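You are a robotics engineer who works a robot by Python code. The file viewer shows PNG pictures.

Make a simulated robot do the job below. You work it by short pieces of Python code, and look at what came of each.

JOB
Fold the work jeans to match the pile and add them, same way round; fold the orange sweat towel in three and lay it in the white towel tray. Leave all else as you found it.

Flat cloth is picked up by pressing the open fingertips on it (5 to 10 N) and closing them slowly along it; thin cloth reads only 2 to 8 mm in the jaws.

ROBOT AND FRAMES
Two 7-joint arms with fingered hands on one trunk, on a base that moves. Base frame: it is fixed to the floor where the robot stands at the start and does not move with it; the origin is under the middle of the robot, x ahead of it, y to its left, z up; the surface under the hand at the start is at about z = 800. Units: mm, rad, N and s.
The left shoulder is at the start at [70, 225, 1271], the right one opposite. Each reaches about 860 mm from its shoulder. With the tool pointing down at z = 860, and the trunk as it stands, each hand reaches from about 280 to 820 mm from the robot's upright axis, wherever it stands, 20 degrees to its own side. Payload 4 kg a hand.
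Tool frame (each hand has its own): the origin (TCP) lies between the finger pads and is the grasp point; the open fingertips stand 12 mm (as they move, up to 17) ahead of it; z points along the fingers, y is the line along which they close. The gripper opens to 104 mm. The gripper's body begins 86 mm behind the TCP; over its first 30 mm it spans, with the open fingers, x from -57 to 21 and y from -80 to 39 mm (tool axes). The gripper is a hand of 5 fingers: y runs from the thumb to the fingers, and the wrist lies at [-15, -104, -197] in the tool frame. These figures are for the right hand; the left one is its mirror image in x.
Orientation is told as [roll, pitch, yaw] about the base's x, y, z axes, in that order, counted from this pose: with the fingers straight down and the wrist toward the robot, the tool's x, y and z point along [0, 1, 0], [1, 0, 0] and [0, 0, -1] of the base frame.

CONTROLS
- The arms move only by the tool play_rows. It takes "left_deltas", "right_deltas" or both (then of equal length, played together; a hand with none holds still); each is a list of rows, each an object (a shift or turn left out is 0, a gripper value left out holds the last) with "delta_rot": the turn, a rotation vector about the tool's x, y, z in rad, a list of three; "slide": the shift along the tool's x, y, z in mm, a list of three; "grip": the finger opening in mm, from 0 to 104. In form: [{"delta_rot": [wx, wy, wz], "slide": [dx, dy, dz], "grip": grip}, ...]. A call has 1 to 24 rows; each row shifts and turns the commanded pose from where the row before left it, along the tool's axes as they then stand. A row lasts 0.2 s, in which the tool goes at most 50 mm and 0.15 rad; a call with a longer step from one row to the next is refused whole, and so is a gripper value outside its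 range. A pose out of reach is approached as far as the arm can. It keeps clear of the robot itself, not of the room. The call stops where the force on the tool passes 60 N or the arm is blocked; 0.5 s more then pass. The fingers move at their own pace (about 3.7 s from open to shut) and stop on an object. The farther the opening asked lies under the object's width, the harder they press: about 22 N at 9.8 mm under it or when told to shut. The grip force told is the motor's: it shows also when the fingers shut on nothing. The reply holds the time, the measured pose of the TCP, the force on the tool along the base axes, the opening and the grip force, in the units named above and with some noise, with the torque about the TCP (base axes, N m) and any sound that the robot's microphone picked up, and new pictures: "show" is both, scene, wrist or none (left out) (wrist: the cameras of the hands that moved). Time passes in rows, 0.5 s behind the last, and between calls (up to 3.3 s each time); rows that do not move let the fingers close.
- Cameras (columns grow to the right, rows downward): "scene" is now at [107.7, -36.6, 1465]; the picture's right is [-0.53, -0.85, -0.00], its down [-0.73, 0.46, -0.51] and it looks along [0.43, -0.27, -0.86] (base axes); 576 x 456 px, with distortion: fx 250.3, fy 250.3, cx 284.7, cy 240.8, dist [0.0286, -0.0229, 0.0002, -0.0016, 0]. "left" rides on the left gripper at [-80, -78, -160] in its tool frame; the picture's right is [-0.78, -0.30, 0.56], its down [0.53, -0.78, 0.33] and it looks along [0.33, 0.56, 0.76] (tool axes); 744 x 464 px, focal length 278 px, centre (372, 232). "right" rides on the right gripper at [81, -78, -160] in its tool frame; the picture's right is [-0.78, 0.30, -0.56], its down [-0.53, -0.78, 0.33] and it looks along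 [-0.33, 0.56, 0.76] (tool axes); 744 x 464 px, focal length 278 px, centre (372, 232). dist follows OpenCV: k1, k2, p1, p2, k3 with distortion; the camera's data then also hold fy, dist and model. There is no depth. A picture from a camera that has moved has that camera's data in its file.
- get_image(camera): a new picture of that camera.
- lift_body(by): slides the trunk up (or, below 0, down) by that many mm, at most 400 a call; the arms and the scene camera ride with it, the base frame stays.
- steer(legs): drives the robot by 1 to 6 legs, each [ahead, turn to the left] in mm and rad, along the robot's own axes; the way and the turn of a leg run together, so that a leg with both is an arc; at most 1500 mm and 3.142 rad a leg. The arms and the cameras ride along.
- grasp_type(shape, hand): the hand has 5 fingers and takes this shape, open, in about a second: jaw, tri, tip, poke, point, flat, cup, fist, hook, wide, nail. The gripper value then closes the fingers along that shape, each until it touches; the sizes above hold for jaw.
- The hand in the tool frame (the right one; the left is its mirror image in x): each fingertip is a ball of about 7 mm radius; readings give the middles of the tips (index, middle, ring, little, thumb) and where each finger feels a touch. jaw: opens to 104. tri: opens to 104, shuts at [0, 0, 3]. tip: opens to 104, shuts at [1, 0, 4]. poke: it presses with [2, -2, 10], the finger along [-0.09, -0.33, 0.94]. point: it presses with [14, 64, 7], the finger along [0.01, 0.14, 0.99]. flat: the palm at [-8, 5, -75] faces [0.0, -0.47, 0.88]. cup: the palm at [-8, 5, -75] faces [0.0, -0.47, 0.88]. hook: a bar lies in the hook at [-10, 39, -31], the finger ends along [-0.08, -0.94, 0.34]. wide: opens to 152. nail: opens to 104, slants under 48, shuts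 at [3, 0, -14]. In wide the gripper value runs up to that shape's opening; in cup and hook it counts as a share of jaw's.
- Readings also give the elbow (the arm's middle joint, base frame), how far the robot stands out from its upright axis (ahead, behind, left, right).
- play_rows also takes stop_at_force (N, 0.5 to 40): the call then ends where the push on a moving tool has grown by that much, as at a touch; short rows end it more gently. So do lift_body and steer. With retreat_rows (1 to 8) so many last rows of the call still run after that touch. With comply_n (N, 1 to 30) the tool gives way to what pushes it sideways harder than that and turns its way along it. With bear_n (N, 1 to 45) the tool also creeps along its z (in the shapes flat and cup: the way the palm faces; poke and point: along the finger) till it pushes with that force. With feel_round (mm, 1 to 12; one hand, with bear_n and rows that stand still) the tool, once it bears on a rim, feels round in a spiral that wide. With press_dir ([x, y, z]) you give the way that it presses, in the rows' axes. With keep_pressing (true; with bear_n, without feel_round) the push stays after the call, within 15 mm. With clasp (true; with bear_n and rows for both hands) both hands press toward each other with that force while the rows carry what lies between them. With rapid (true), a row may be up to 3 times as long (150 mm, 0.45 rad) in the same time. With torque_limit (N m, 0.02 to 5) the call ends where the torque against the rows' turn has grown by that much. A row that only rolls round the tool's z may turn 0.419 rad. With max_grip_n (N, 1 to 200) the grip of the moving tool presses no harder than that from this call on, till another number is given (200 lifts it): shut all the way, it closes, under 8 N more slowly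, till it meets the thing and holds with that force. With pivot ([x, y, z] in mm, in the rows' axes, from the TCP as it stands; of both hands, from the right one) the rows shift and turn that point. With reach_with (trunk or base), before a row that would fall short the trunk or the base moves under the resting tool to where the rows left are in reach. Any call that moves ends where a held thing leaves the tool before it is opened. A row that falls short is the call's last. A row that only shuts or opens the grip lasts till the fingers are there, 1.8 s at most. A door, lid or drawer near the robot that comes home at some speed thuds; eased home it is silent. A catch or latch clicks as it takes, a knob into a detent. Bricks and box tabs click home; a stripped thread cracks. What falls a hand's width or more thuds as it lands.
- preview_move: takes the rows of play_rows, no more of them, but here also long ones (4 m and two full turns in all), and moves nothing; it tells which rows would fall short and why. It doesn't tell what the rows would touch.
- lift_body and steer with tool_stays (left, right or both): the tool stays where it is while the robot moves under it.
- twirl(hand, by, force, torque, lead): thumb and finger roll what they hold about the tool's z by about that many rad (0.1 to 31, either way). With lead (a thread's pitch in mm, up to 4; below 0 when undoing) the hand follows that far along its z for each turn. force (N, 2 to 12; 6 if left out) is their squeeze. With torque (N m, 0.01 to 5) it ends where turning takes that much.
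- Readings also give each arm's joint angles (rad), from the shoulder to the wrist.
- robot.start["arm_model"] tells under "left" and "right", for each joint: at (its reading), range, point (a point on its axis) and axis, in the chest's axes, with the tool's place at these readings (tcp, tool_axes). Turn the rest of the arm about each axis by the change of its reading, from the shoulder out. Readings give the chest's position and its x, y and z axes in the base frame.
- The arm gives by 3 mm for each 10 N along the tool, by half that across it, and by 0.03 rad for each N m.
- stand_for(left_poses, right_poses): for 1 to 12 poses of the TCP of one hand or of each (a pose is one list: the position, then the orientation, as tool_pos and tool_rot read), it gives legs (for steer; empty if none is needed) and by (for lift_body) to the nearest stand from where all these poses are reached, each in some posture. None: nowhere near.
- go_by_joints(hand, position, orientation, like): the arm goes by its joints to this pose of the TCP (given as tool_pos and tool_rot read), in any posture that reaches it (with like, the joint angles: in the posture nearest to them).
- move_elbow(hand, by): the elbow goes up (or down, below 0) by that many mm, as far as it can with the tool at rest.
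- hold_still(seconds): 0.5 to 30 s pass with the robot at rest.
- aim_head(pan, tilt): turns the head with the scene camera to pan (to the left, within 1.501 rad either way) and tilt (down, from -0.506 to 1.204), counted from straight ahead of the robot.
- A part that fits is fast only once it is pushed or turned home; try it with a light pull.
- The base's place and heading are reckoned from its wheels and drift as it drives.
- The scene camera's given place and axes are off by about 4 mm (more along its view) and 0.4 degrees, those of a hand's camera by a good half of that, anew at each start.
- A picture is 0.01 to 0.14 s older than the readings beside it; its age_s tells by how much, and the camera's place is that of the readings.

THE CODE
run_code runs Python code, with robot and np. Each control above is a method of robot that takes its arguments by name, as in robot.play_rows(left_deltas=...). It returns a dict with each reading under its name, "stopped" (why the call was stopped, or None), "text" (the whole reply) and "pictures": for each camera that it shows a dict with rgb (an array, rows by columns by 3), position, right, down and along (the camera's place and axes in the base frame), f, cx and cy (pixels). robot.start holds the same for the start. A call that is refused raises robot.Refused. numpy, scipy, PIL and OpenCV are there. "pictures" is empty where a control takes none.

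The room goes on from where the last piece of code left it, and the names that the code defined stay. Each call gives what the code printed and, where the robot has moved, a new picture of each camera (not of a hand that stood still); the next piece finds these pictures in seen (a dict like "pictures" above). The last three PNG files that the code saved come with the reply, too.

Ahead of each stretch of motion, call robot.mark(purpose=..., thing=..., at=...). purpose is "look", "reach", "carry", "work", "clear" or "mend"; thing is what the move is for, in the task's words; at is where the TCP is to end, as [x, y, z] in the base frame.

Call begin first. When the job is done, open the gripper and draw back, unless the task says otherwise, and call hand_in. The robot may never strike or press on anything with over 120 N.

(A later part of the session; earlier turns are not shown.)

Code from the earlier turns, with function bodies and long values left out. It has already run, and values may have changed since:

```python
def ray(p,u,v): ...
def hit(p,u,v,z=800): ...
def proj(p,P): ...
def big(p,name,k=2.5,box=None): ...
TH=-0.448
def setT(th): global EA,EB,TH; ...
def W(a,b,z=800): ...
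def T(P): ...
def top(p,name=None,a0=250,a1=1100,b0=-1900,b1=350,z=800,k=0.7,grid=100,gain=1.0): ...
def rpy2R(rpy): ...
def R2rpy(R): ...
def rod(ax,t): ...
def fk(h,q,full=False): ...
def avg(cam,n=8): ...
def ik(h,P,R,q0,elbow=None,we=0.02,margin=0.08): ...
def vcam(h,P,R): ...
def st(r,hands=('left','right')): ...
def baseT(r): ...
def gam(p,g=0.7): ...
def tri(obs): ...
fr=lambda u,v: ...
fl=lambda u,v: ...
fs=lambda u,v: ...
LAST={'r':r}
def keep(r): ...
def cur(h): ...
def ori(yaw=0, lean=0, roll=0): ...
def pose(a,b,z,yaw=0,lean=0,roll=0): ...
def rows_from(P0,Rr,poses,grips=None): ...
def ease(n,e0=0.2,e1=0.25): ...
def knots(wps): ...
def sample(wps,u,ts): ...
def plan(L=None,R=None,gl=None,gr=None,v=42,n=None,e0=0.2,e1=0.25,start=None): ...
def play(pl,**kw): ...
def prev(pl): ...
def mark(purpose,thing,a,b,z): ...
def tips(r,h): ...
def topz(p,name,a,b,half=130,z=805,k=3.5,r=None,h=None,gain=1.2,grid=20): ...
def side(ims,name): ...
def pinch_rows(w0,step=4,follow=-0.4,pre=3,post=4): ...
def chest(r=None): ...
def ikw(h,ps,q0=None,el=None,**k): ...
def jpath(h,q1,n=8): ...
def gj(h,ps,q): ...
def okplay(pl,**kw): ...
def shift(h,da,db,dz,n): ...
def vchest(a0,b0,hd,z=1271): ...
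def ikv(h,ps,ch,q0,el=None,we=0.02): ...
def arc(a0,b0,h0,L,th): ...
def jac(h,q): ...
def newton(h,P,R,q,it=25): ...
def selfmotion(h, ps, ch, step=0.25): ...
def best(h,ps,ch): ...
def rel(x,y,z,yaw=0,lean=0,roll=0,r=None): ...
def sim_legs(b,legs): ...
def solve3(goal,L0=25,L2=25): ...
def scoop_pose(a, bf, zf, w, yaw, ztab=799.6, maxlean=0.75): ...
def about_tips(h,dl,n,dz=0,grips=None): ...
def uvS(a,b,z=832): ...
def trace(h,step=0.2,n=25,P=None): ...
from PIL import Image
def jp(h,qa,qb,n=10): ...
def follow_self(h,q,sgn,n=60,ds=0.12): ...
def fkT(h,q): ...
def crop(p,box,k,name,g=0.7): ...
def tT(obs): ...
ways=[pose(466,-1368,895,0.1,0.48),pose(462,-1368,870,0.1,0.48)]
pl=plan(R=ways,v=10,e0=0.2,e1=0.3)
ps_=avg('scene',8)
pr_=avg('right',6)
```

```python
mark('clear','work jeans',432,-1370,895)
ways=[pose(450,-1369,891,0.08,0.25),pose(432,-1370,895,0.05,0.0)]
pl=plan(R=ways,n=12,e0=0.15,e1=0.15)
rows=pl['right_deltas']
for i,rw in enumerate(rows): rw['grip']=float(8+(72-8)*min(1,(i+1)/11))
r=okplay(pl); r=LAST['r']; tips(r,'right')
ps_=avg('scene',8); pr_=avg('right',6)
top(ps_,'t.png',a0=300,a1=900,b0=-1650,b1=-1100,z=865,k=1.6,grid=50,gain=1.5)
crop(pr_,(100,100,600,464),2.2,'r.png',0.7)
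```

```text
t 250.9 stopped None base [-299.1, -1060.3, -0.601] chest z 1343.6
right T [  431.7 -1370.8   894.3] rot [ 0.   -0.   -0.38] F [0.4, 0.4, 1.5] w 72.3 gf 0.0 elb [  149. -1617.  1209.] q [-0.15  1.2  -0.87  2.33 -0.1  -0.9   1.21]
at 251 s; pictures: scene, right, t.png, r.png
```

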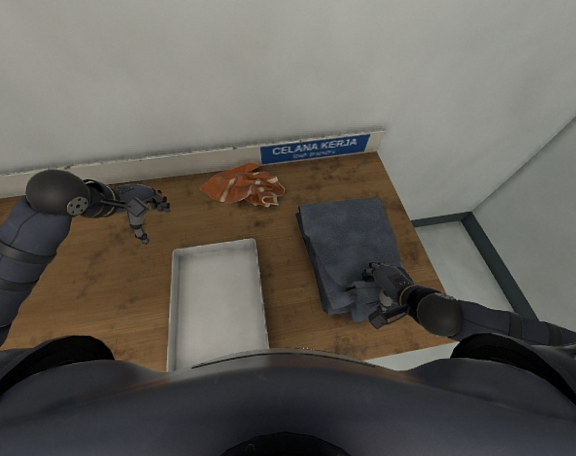

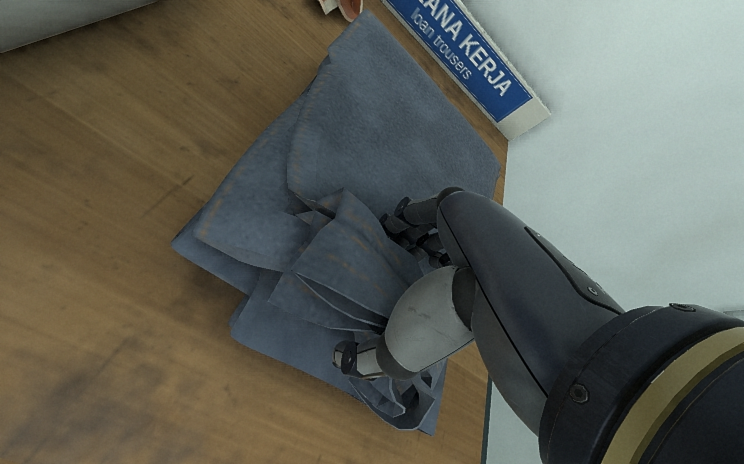

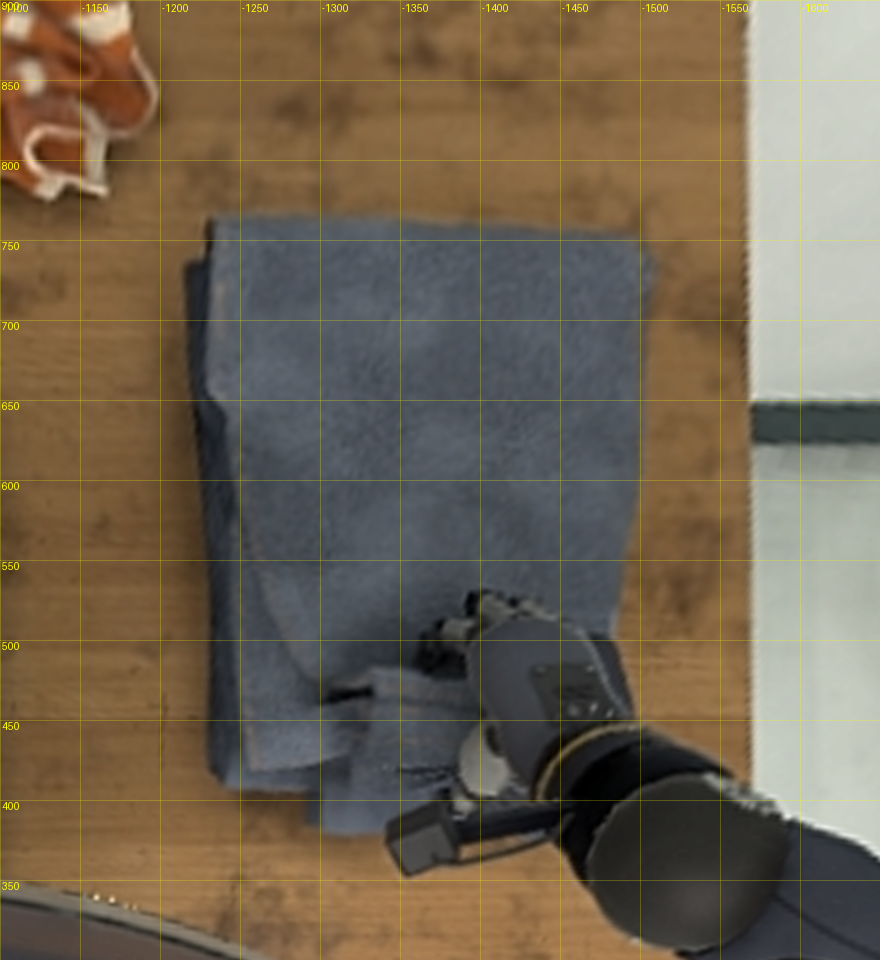

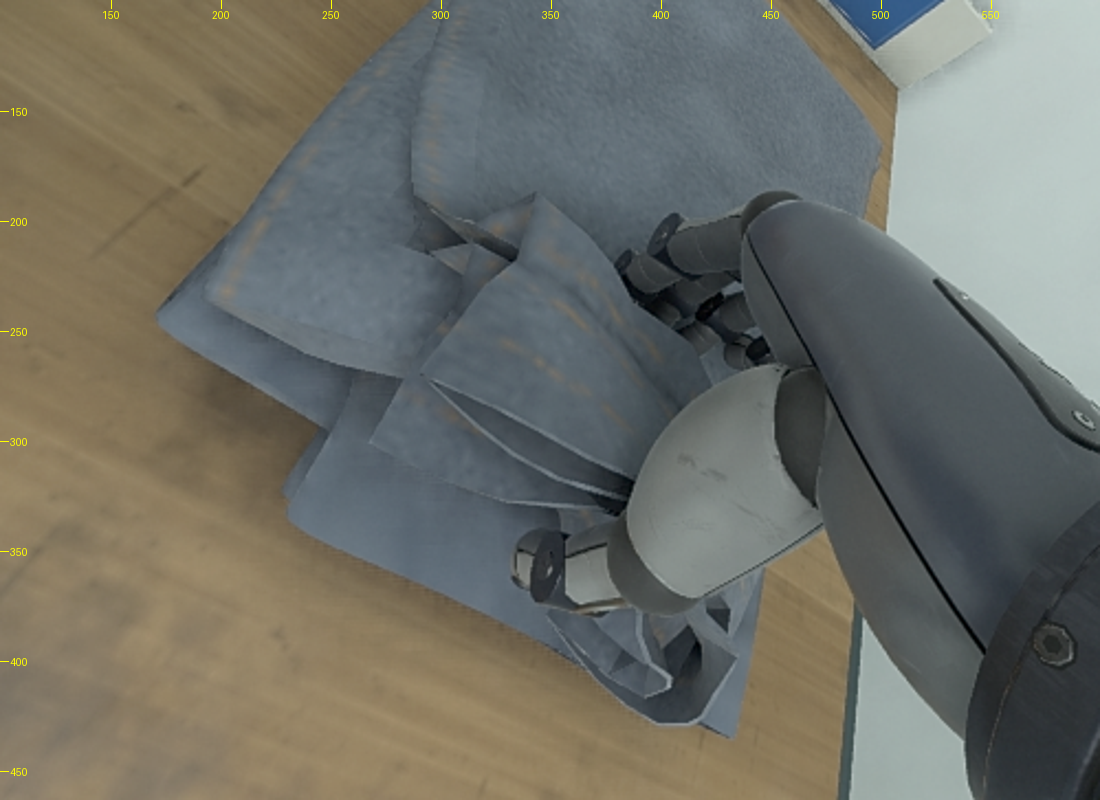

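```python
ways=[pose(385,-1370,892,0.05,-0.05),pose(330,-1370,888,0.05,-0.05),pose(305,-1370,900,0.05,0.0)]
pl=plan(R=ways,v=12,e0=0.2,e1=0.2); prev(pl)
print(ikw('right',ways[-1]))
```

```text
14 rows: every row is in reach
right fingertips at the last pose, as now bent (base frame): [[-256.0, -1382.0, 897.0], [-263.0, -1398.0, 897.0], [-269.0, -1414.0, 901.0], [-273.0, -1427.0, 914.0], [-339.0, -1356.0, 898.0]]
(array([-1.07, -0.08,  0.35,  2.43,  0.68, -0.84, -0.69]), np.float64(3.154213193565026), np.float64(0.004290474795659516), array([[  218.09, -1250.73,  1343.72],
       [  206.37, -1319.74,  1343.75],
       [  122.18, -1297.73,  1296.54],
       [  -67.03, -1254.51,  1169.57],
       [   15.06, -1300.72,  1132.48],
       [  201.18, -1391.91,  1093.84],
       [  234.32, -1390.08,  1050.01]]))
at 251 s; pictures: scene
```

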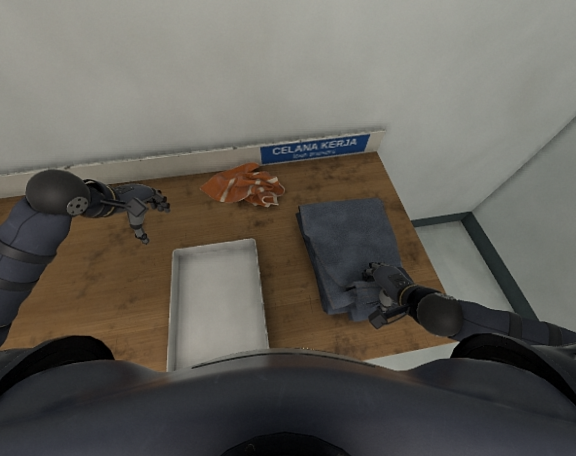

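```python
mark('work','work jeans',322,-1352,894)
r=keep(robot.steer(legs=[[-112,0.0]],stop_at_force=10)); st(r); print(baseT(r))
ps_=avg('scene',8); pr_=avg('right',6)
top(ps_,'t.png',a0=280,a1=850,b0=-1600,b1=-1130,z=870,k=1.8,grid=50,gain=1.5)
crop(pr_,(150,0,650,364),2.2,'r.png',0.7)
```

```text
t 256.4 stopped None base [-391.0, -995.7, -0.603] chest z 1343.6
left T [ 537.1 -840.4 1029.5] rot [-0.    0.1  -0.79] F [0.4, -1.2, -0.7] w 78.5 gf 0.0 elb [ 239. -609. 1137.] q [ 0.02  0.9  -0.07  2.23  0.79 -1.42  0.37]
right T [  322.4 -1352.6   894.1] rot [ 0.    0.   -0.38] F [-1.5, -1.8, 0.4] w 71.0 gf 0.0 elb [   42. -1599.  1210.] q [-0.14  1.2  -0.87  2.33 -0.09 -0.9   1.21]
(np.float64(62.876537565026), np.float64(-1067.8698567821052), -0.16999999999999998)
at 256 s; pictures: scene, right, left, t.png, r.png
```

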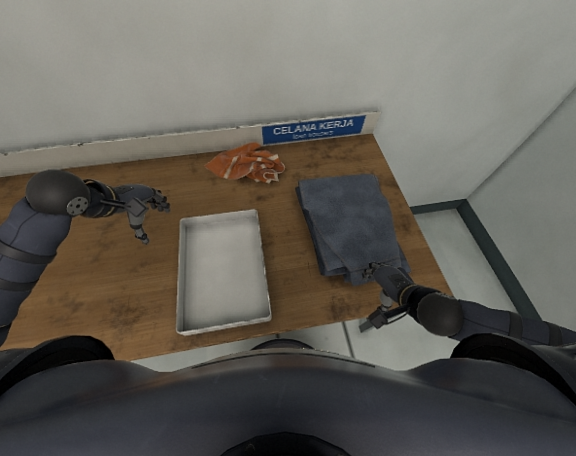

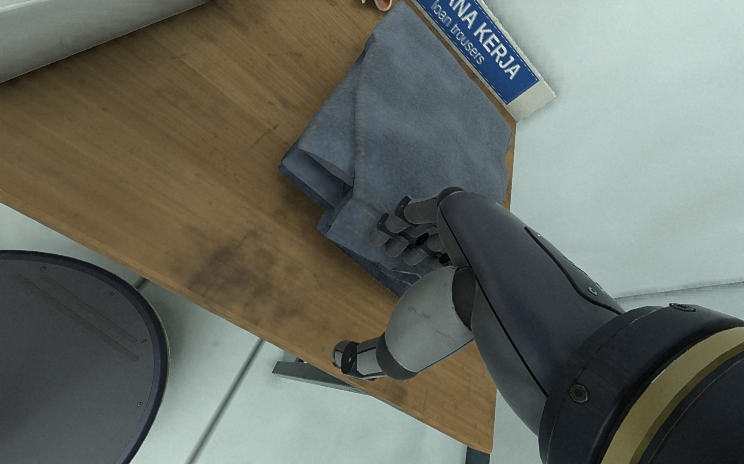

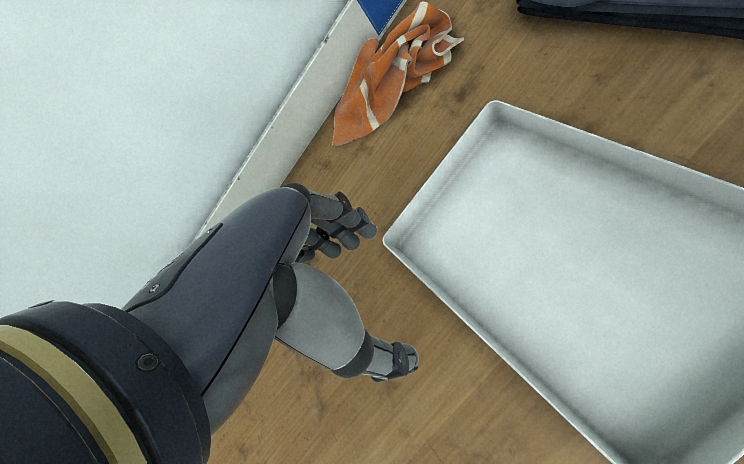

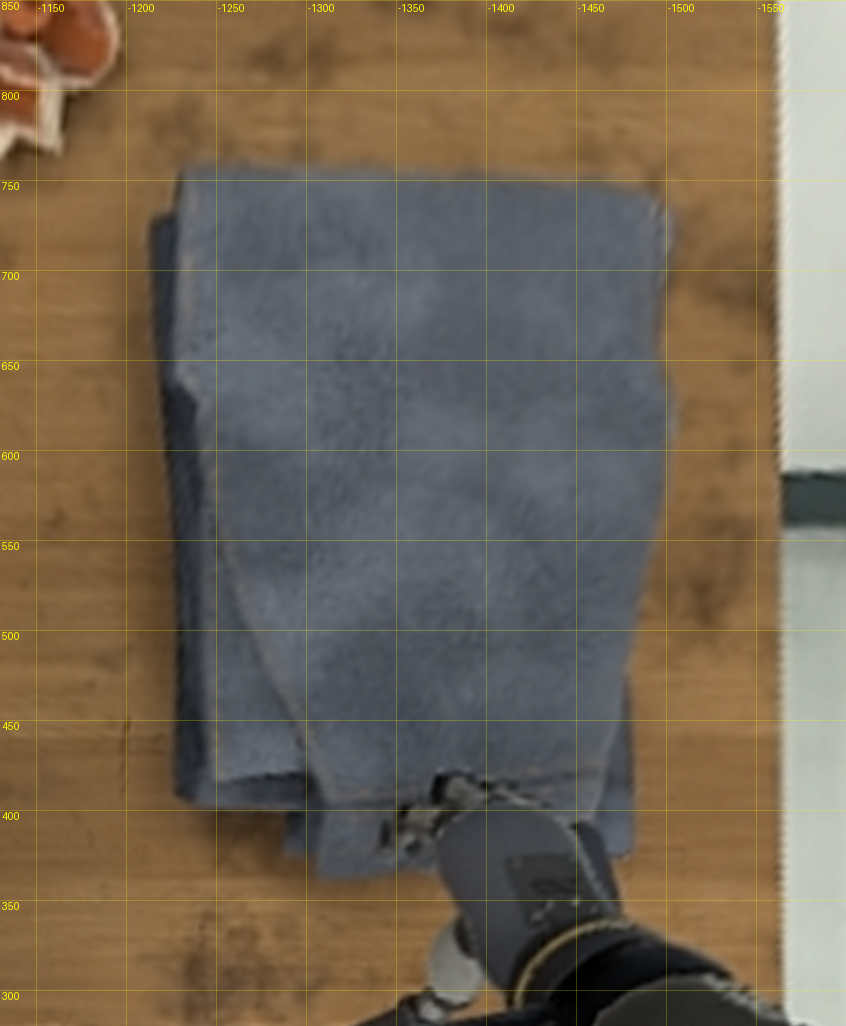

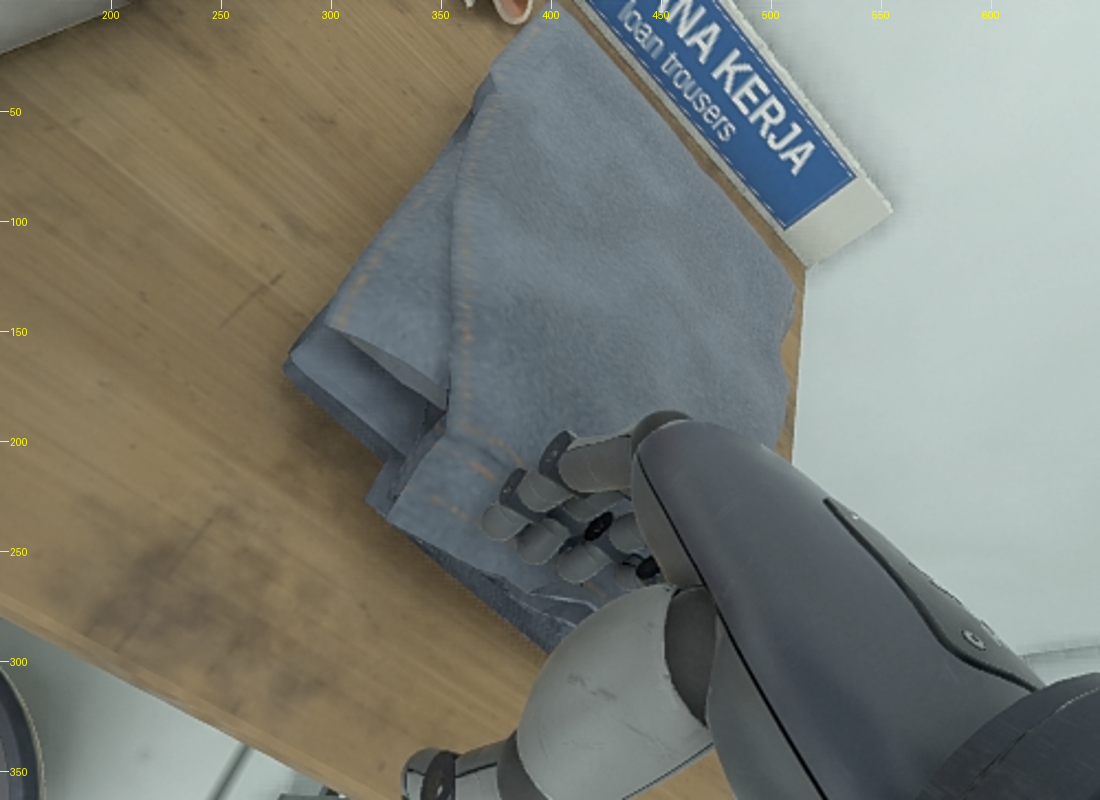

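```python
mark('clear','work jeans',350,-1560,935)
ways=[pose(318,-1380,925,0.05,0.0),pose(330,-1470,940,0.05,0.0),pose(350,-1560,935,0.05,0.0)]
pl=plan(R=ways,v=30,e0=0.2,e1=0.3)
r=okplay(pl); r=LAST['r']
ps_=avg('scene',8); pr_=avg('right',8)
top(ps_,'t.png',a0=280,a1=850,b0=-1600,b1=-1130,z=870,k=1.8,grid=50,gain=1.5)
crop(pr_,(100,0,500,300),2.9,'r.png',0.65)
```

```text
t 259.0 stopped None base [-390.7, -995.9, -0.603] chest z 1343.6
right T [  350.8 -1560.3   934.7] rot [ 0.    0.   -0.38] F [-0.3, 0.5, 0.3] w 71.0 gf 0.1 elb [   65. -1629.  1379.] q [-0.16  1.73 -0.76  2.   -0.03 -0.18  1.54]
at 259 s; pictures: scene, right, t.png, r.png
```

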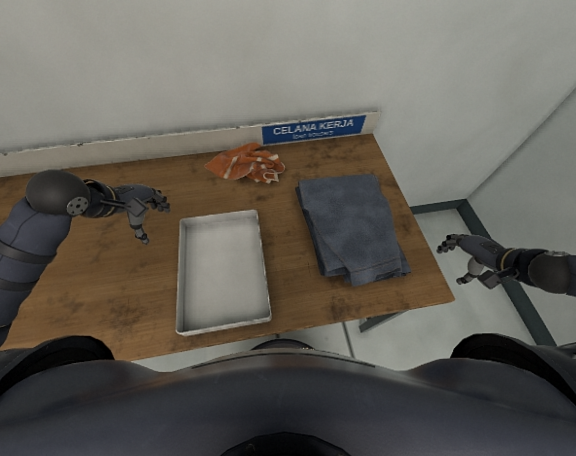

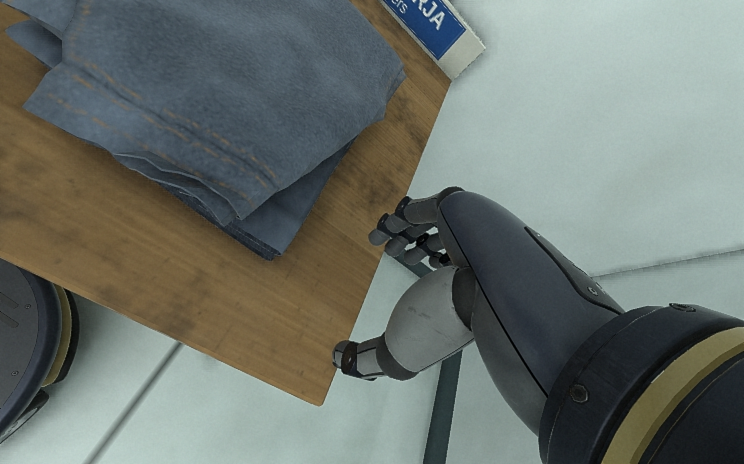

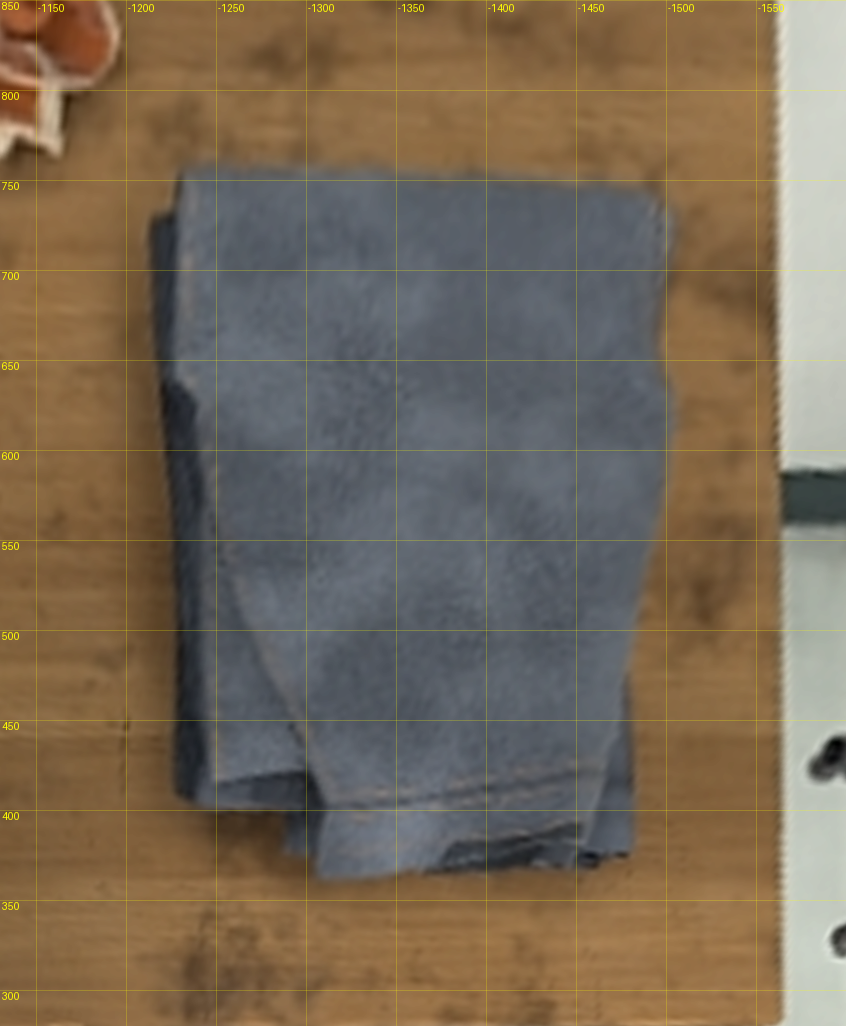

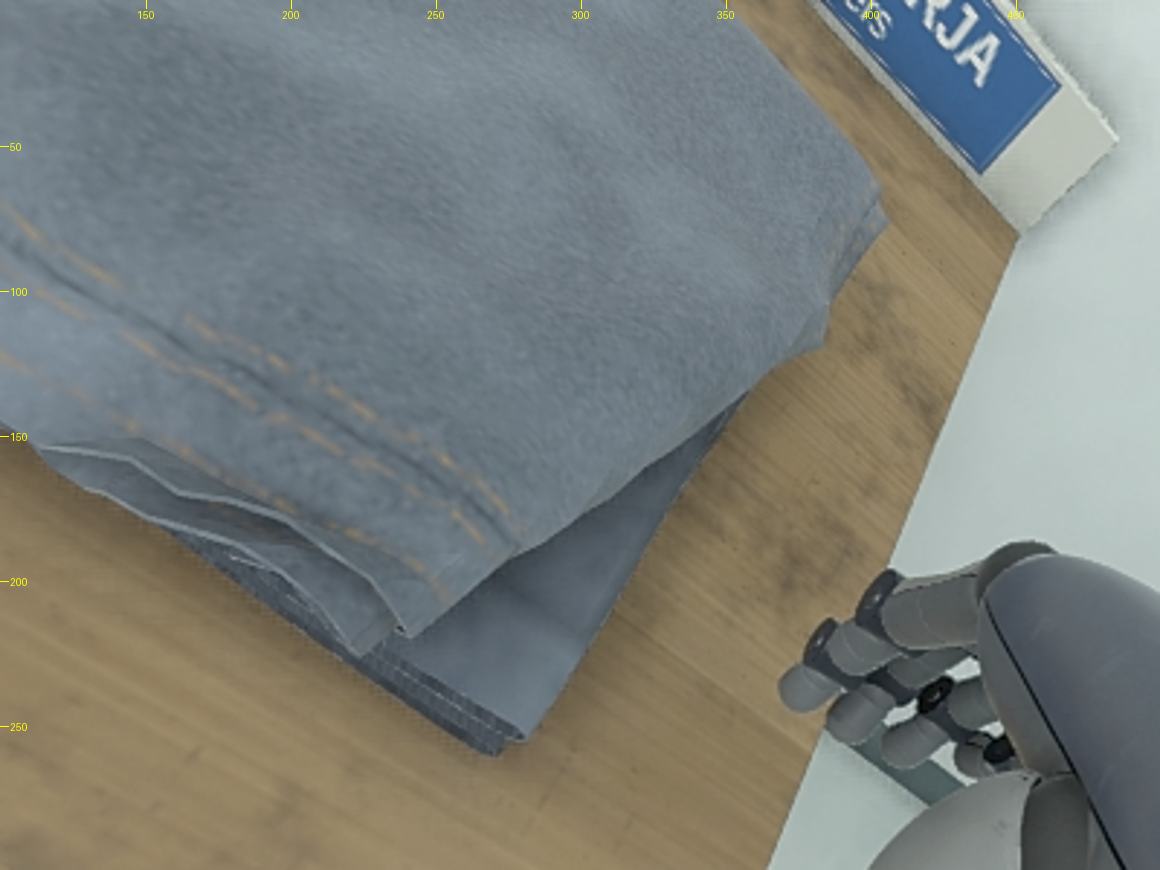

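```python
crop(ps_,(300,225,430,300),8.5,'s.png',0.55)
def sp(a,b,z=870): 
    uv=proj(ps_,W(a,b,z)); return np.ravel(uv)[:2]
for nm,ab,ruv in [('top right corner',(392,-1453),(240,219)),('2nd right',(372,-1448),(222,226)),('pile right',(375,-1483),(281,255)),('waist left',(362,-1305),(24,107)),('stitch right',(421,-1466),(278,188)),('far right',(733,-1502),(405,76)),('stitch left',(402,-1312),(63,62))]:
    print(nm,sp(*ab).round(1),tT([(ps_,*sp(*ab)),(pr_,*ruv)]))
crop(pr_,(0,40,330,290),3.6,'r.png',0.6)
```

```text
top right corner [399.2 267.6] (array([  391., -1465.,   842.]), [3.4, 11.2])
2nd right [400.2 274.5] (array([  371., -1457.,   849.]), [2.5, 8.9])
pile right [411.7 271.6] (array([  388., -1515.,   814.]), [1.2, 3.7])
waist left [351.8 286. ] (array([  365., -1312.,   847.]), [1.3, 5.9])
stitch right [399.7 257.7] (array([  424., -1473.,   855.]), [0.7, 2.1])
far right [375.6 175.5] (array([  750., -1516.,   853.]), [1.0, 1.9])
stitch left [350.1 272. ] (array([  399., -1312.,   868.]), [1.3, 5.6])
at 259 s; pictures: s.png, r.png
```

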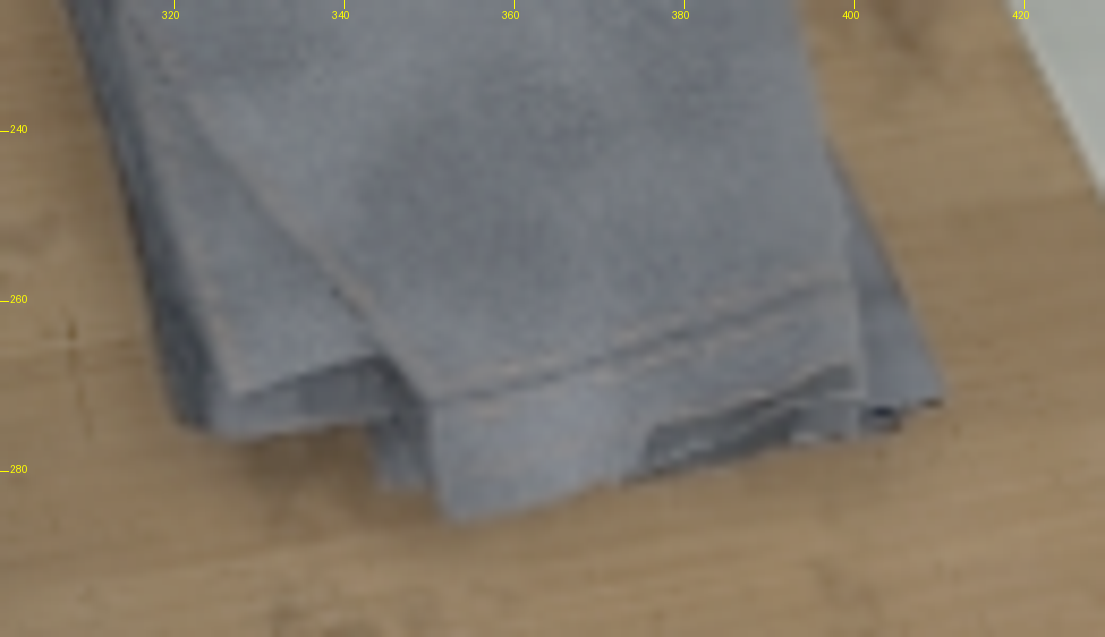

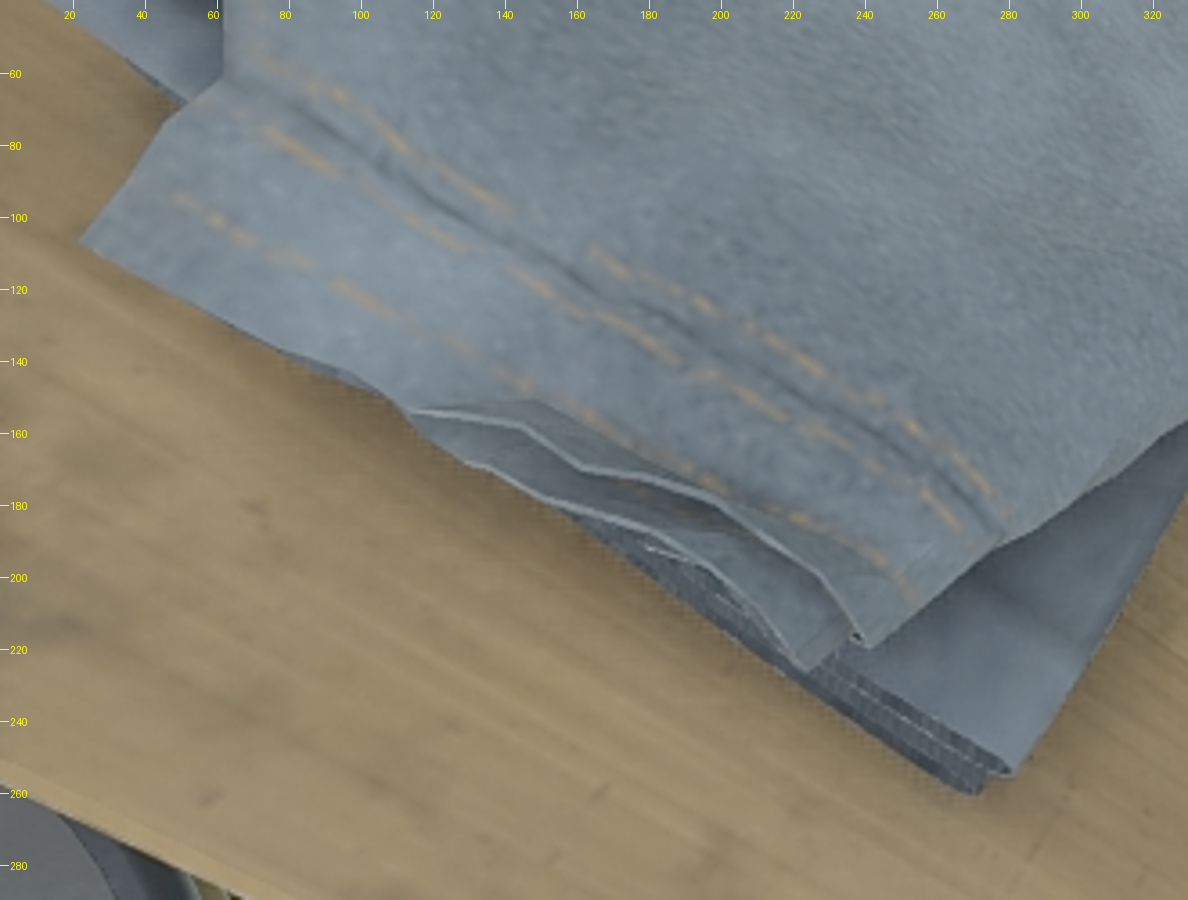

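```python
print(T(hit(ps_,465,203,z=0)).round(0),T(hit(ps_,530,310,z=0)).round(0))
ways=[pose(385,-1575,925,0.6,0.25),pose(430,-1575,895,1.25,0.55)]
pl=plan(R=ways,v=30,e0=0.2,e1=0.3); prev(pl)
print(best('right',ways[-1],chest()))
```

```text
[ 1083. -2614.     0.] [  276. -2610.     0.]
12 rows: every row is in reach
right fingertips at the last pose, as now bent (base frame): [[-248.0, -1578.0, 915.0], [-236.0, -1590.0, 915.0], [-224.0, -1602.0, 918.0], [-219.0, -1617.0, 930.0], [-295.0, -1637.0, 870.0]]
(np.float64(0.2784777496105617), array([ 0.71,  0.86, -1.08,  0.37,  2.58, -1.73, -2.28]), array([  213.73, -1562.37,  1175.13]))
at 259 s; pictures: scene
```

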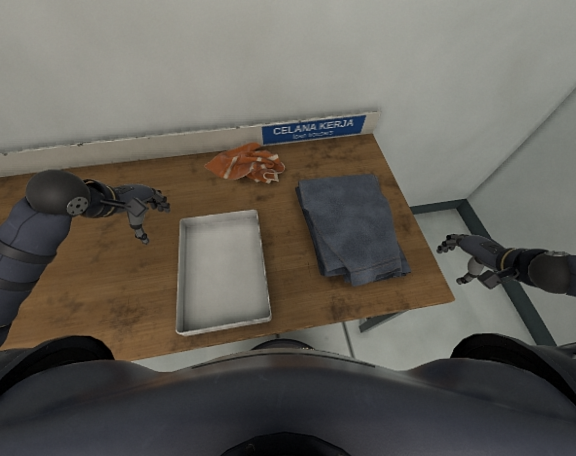

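```python
mark('reach','work jeans',405,-1555,890)
ways=[pose(375,-1560,915,0.5,0.28),pose(405,-1555,890,0.95,0.55)]
pl=plan(R=ways,v=30,e0=0.2,e1=0.3)
r=okplay(pl); r=LAST['r']
pr2=avg('right',8)
crop(pr2,(130,40,460,290),3.6,'r.png',0.55)
```

```text
t 263.2 stopped None base [-390.7, -995.9, -0.603] chest z 1343.0
right T [  405.7 -1555.2   889.9] rot [-0.   -0.55  0.52] F [0.9, 0.4, 0.1] w 71.0 gf 0.0 elb [  127. -1614.  1235.] q [ 0.62  1.21 -1.47  1.03  0.05  1.17  0.78]
at 263 s; pictures: scene, right, r.png
```

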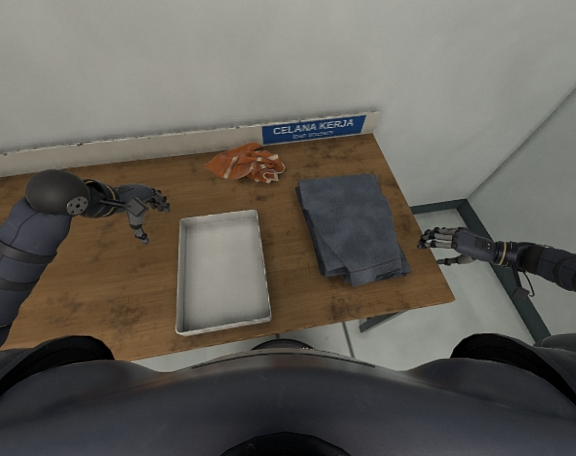

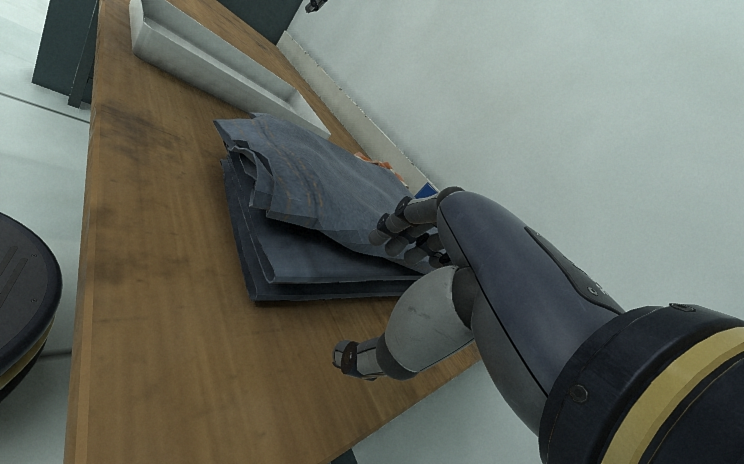

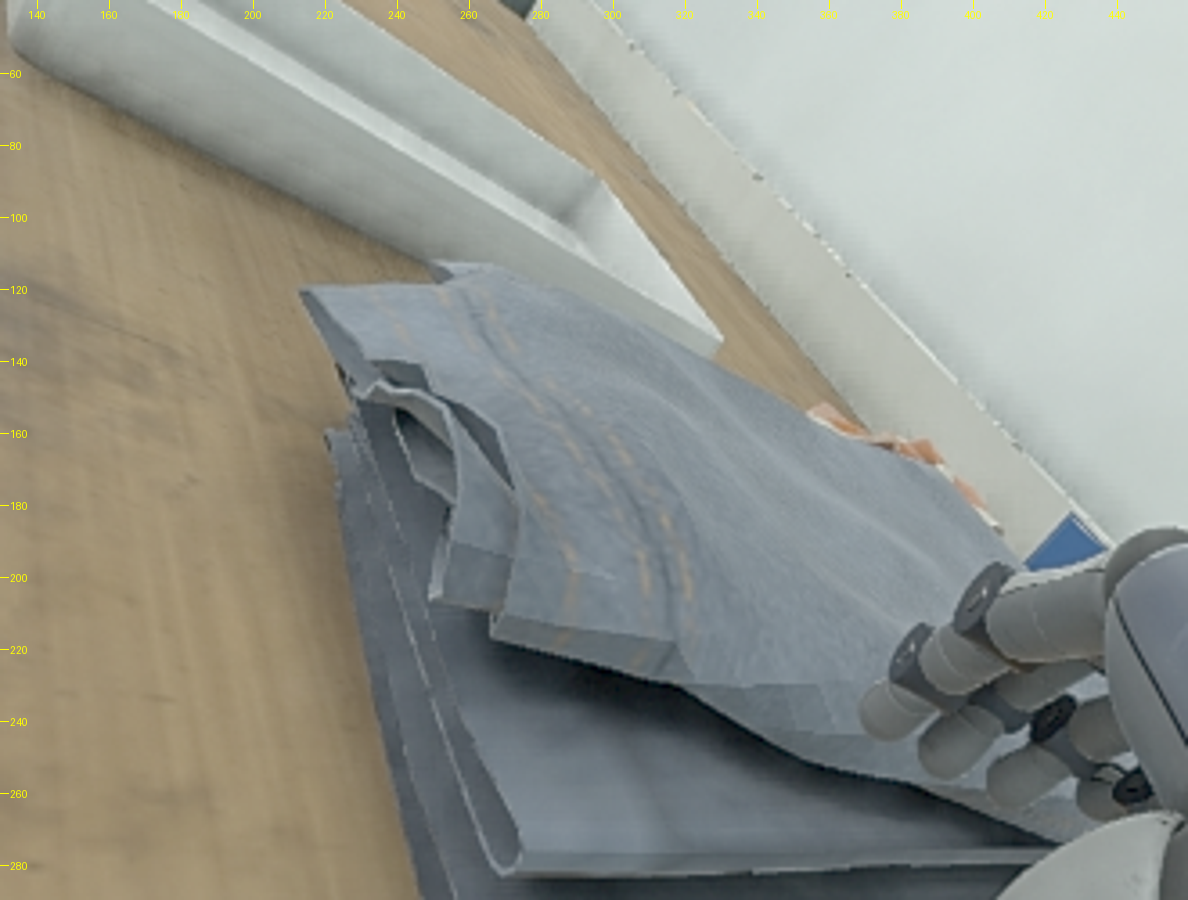

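```python
for nm,u1,u2 in [('top right corner',(240,219),(267,215)),('2nd right',(222,226),(249,206)),('pile right',(281,255),(273,279)),('waist left',(24,107),(214,120)),('stitch right',(278,190),(318,226)),('arch',(148,150),(247,141)),('arch2',(199,179),(268,158)),('arch3',(228,199),(273,177)),('pile bottom',(271,260),(254,303))]:
    print(nm,tT([(pr_,*u1),(pr2,*u2)]))
```

```text
top right corner (array([  373., -1465.,   861.]), [1.1, 1.2])
2nd right (array([  359., -1458.,   861.]), [1.2, 1.3])
pile right (array([  375., -1512.,   839.]), [1.2, 1.6])
waist left (array([  359., -1320.,   858.]), [3.8, 2.3])
stitch right (array([  414., -1475.,   869.]), [2.4, 2.5])
arch (array([  367., -1393.,   882.]), [2.0, 1.5])
arch2 (array([  368., -1430.,   892.]), [1.5, 1.3])
arch3 (array([  368., -1452.,   889.]), [0.1, 0.1])
pile bottom (array([  378., -1509.,   805.]), [0.8, 1.1])
at 263 s; pictures: none, as the robot has not moved
```

```python
mark('look','work jeans',305,-1490,868)
ways=[pose(350,-1545,882,0.6,0.78),pose(305,-1490,868,0.25,0.98)]
pl=plan(R=ways,v=30,e0=0.2,e1=0.3)
r=okplay(pl); r=LAST['r']
pr3=avg('right',10)
crop(pr3,(200,100,420,330),5,'r.png',0.5)
```

```text
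t 265.3 stopped None base [-390.7, -995.9, -0.603] chest z 1343.1
right T [  304.5 -1490.    868.2] rot [-0.   -0.98 -0.18] F [-0.9, 0.9, 1.7] w 71.0 gf 0.0 elb [   39. -1593.  1196.] q [-0.11  1.17 -1.3   1.38  1.07  1.4  -0.12]
at 265 s; pictures: scene, right, r.png
```

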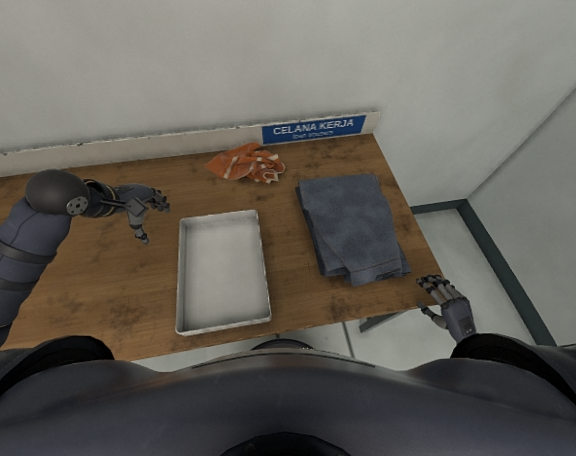

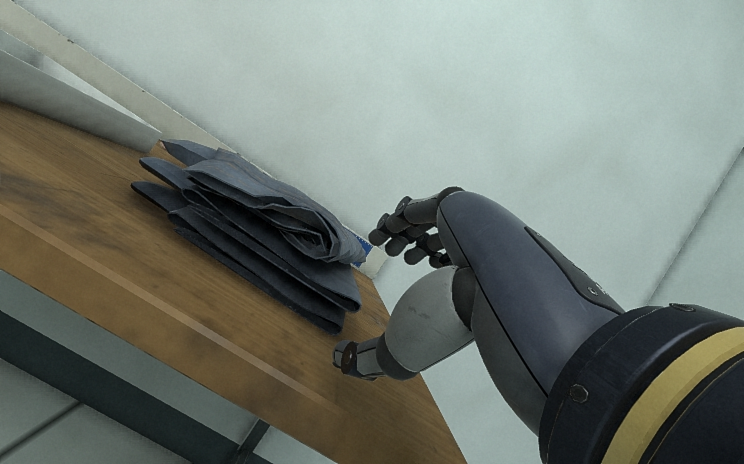

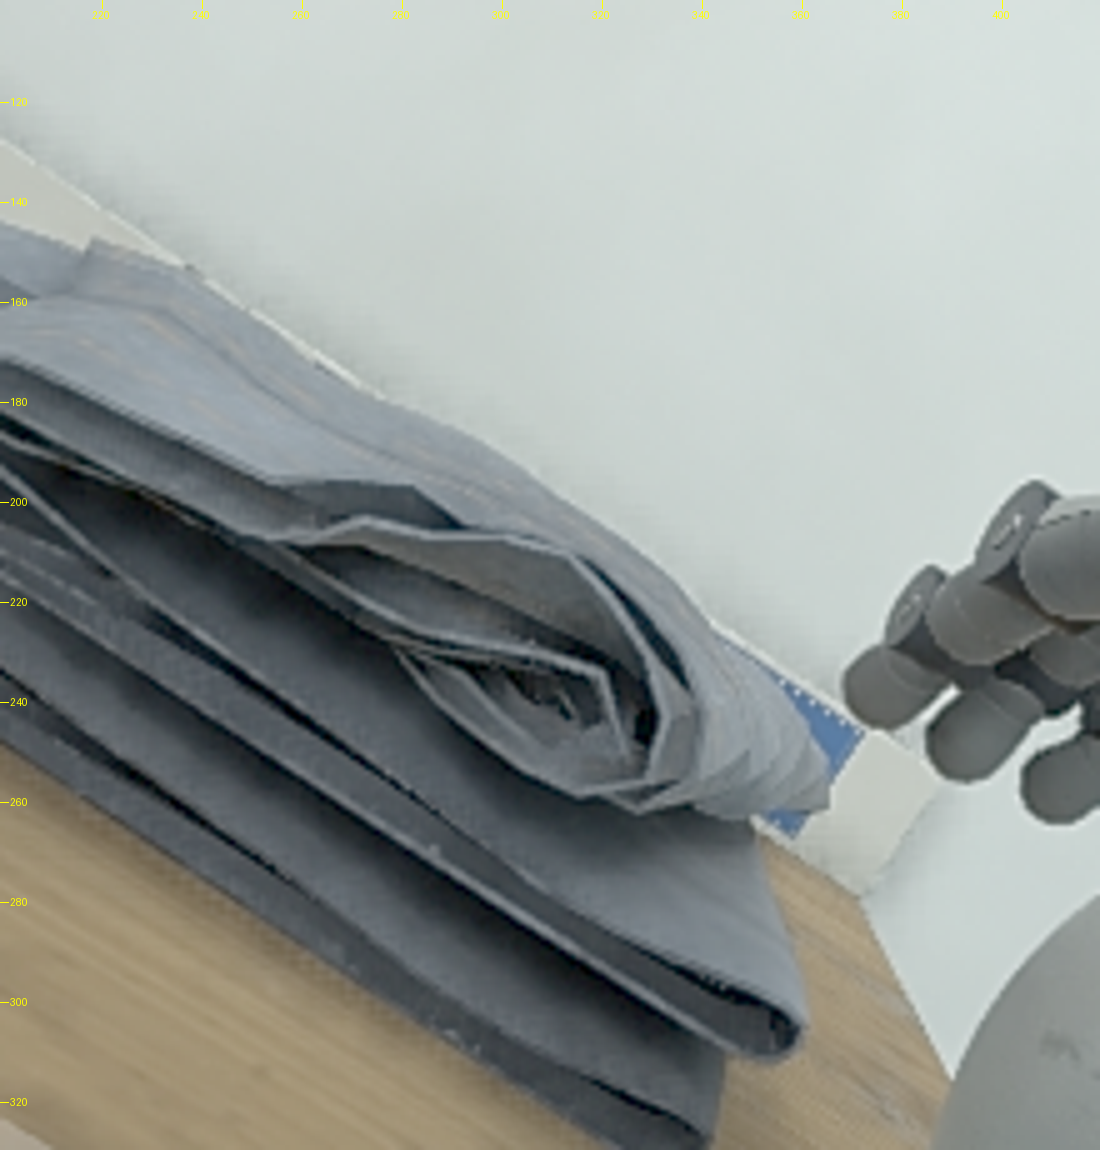

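```python
import cv2
from PIL import ImageDraw
def front(p,name,a=370,b0=-1560,b1=-1220,z0=790,z1=930,k=3.5,g=0.5,grid=20):
    bs=np.arange(b1,b0,-1/k); zs=np.arange(z1,z0,-1/k)
    B,Z=np.meshgrid(bs,zs)
    P=np.stack([a*np.cos(TH)-B*np.sin(TH),a*np.sin(TH)+B*np.cos(TH),Z],-1)-np.array(p['position'])
    x=P@np.array(p['right']);y=P@np.array(p['down']);z=P@np.array(p['along'])
    u=(p['f']*x/z+p['cx']).astype(np.float32); v=(p['f']*y/z+p['cy']).astype(np.float32)
    im=cv2.remap(p['rgb'].astype(np.float32),u,v,cv2.INTER_CUBIC)
    im=(255*(np.clip(im,0,255)/255)**g).astype(np.uint8); I=Image.fromarray(im); d=ImageDraw.Draw(I)
    for b in range(int(b0//grid+1)*grid,b1,grid): X=(b1-b)*k; d.line([(X,0),(X,8)],fill=(255,255,0)); d.text((X-14,10),str(b),fill=(255,255,0))
    for z_ in range(int(z0//grid+1)*grid,z1,grid): Y=(z1-z_)*k; d.line([(0,Y),(8,Y)],fill=(255,255,0)); d.text((10,Y-5),str(z_),fill=(255,255,0))
    I.save(name)
front(pr3,'f.png',a=368)
front(pr3,'f2.png',a=368,b0=-1500,b1=-1340,z0=820,z1=910,k=7,grid=10,g=0.45)
```

```text
at 265 s; pictures: f.png, f2.png
```

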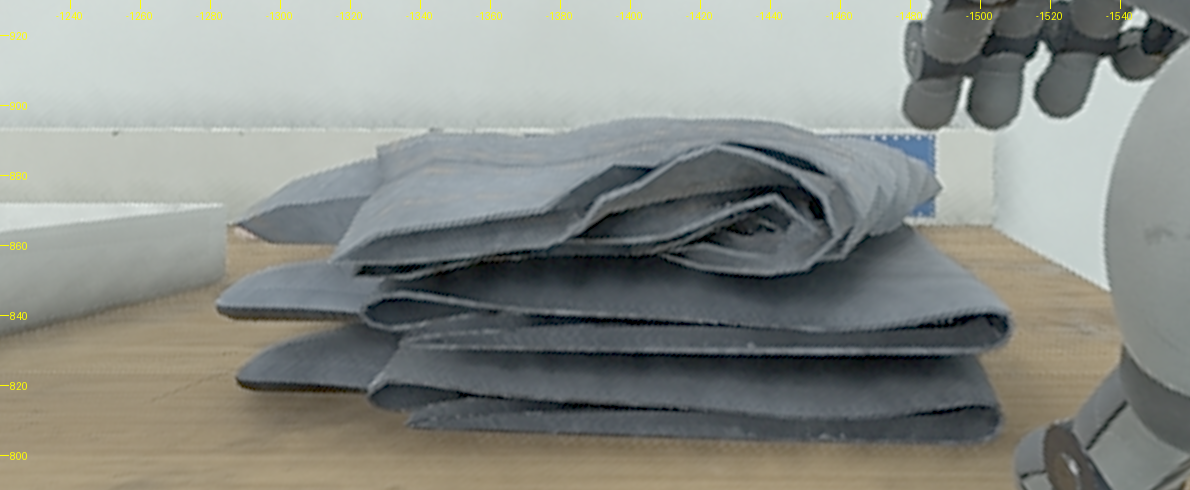

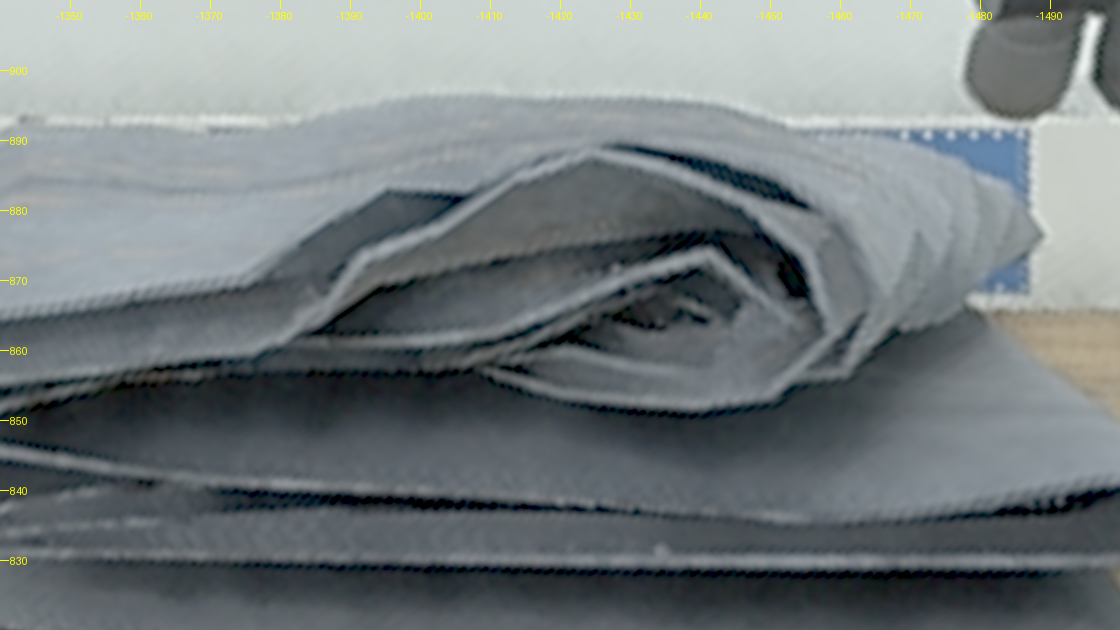

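```python
def thumb_pose(a,b,z,yaw,lean,roll=0,w=90):
    P,R=pose(a,b,z,yaw,lean,roll)
    return (P-R@np.array([0,-(w/2+8.5),2.7]),R)
print(LAST['r']['right_fingertips'])
mark('mend','work jeans',*T(thumb_pose(418,-1392,855,-0.05,1.2)[0]))
ways=[thumb_pose(310,-1440,848,0.1,1.12),thumb_pose(345,-1393,849,-0.05,1.2)]
pl=plan(R=ways,gr=90,v=22,e0=0.2,e1=0.3)
r=okplay(pl); r=LAST['r']; print(r['right_fingertips'])
P,R=cur('right'); print(T(P+R@np.array(r['right_fingertips'][4])))
pr3=avg('right',8)
crop(pr3,(150,120,500,440),3.2,'r.png',0.5)
```

```text
[[5.8, 43.7, 3.3], [-11.5, 42.8, 3.9], [-28.0, 43.9, 0.9], [-41.9, 43.5, -12.9], [-0.5, -43.8, 3.3]]
t 267.0 stopped None base [-390.7, -995.9, -0.603] chest z 1344.3
right T [  362.1 -1393.5   900. ] rot [ 0.01 -1.2  -0.48] F [-1.8, 0.8, 0.3] w 88.4 gf 0.0 elb [   37. -1544.  1128.] q [-0.13  0.91 -1.21  1.56  1.23  1.48 -0.56]
[[5.0, 51.5, 3.6], [-11.7, 52.3, 4.4], [-28.0, 53.5, 1.3], [-43.4, 51.0, -16.1], [-0.1, -53.8, 2.1]]
[  344.79 -1392.68   849.03]
at 267 s; pictures: scene, right, r.png
```

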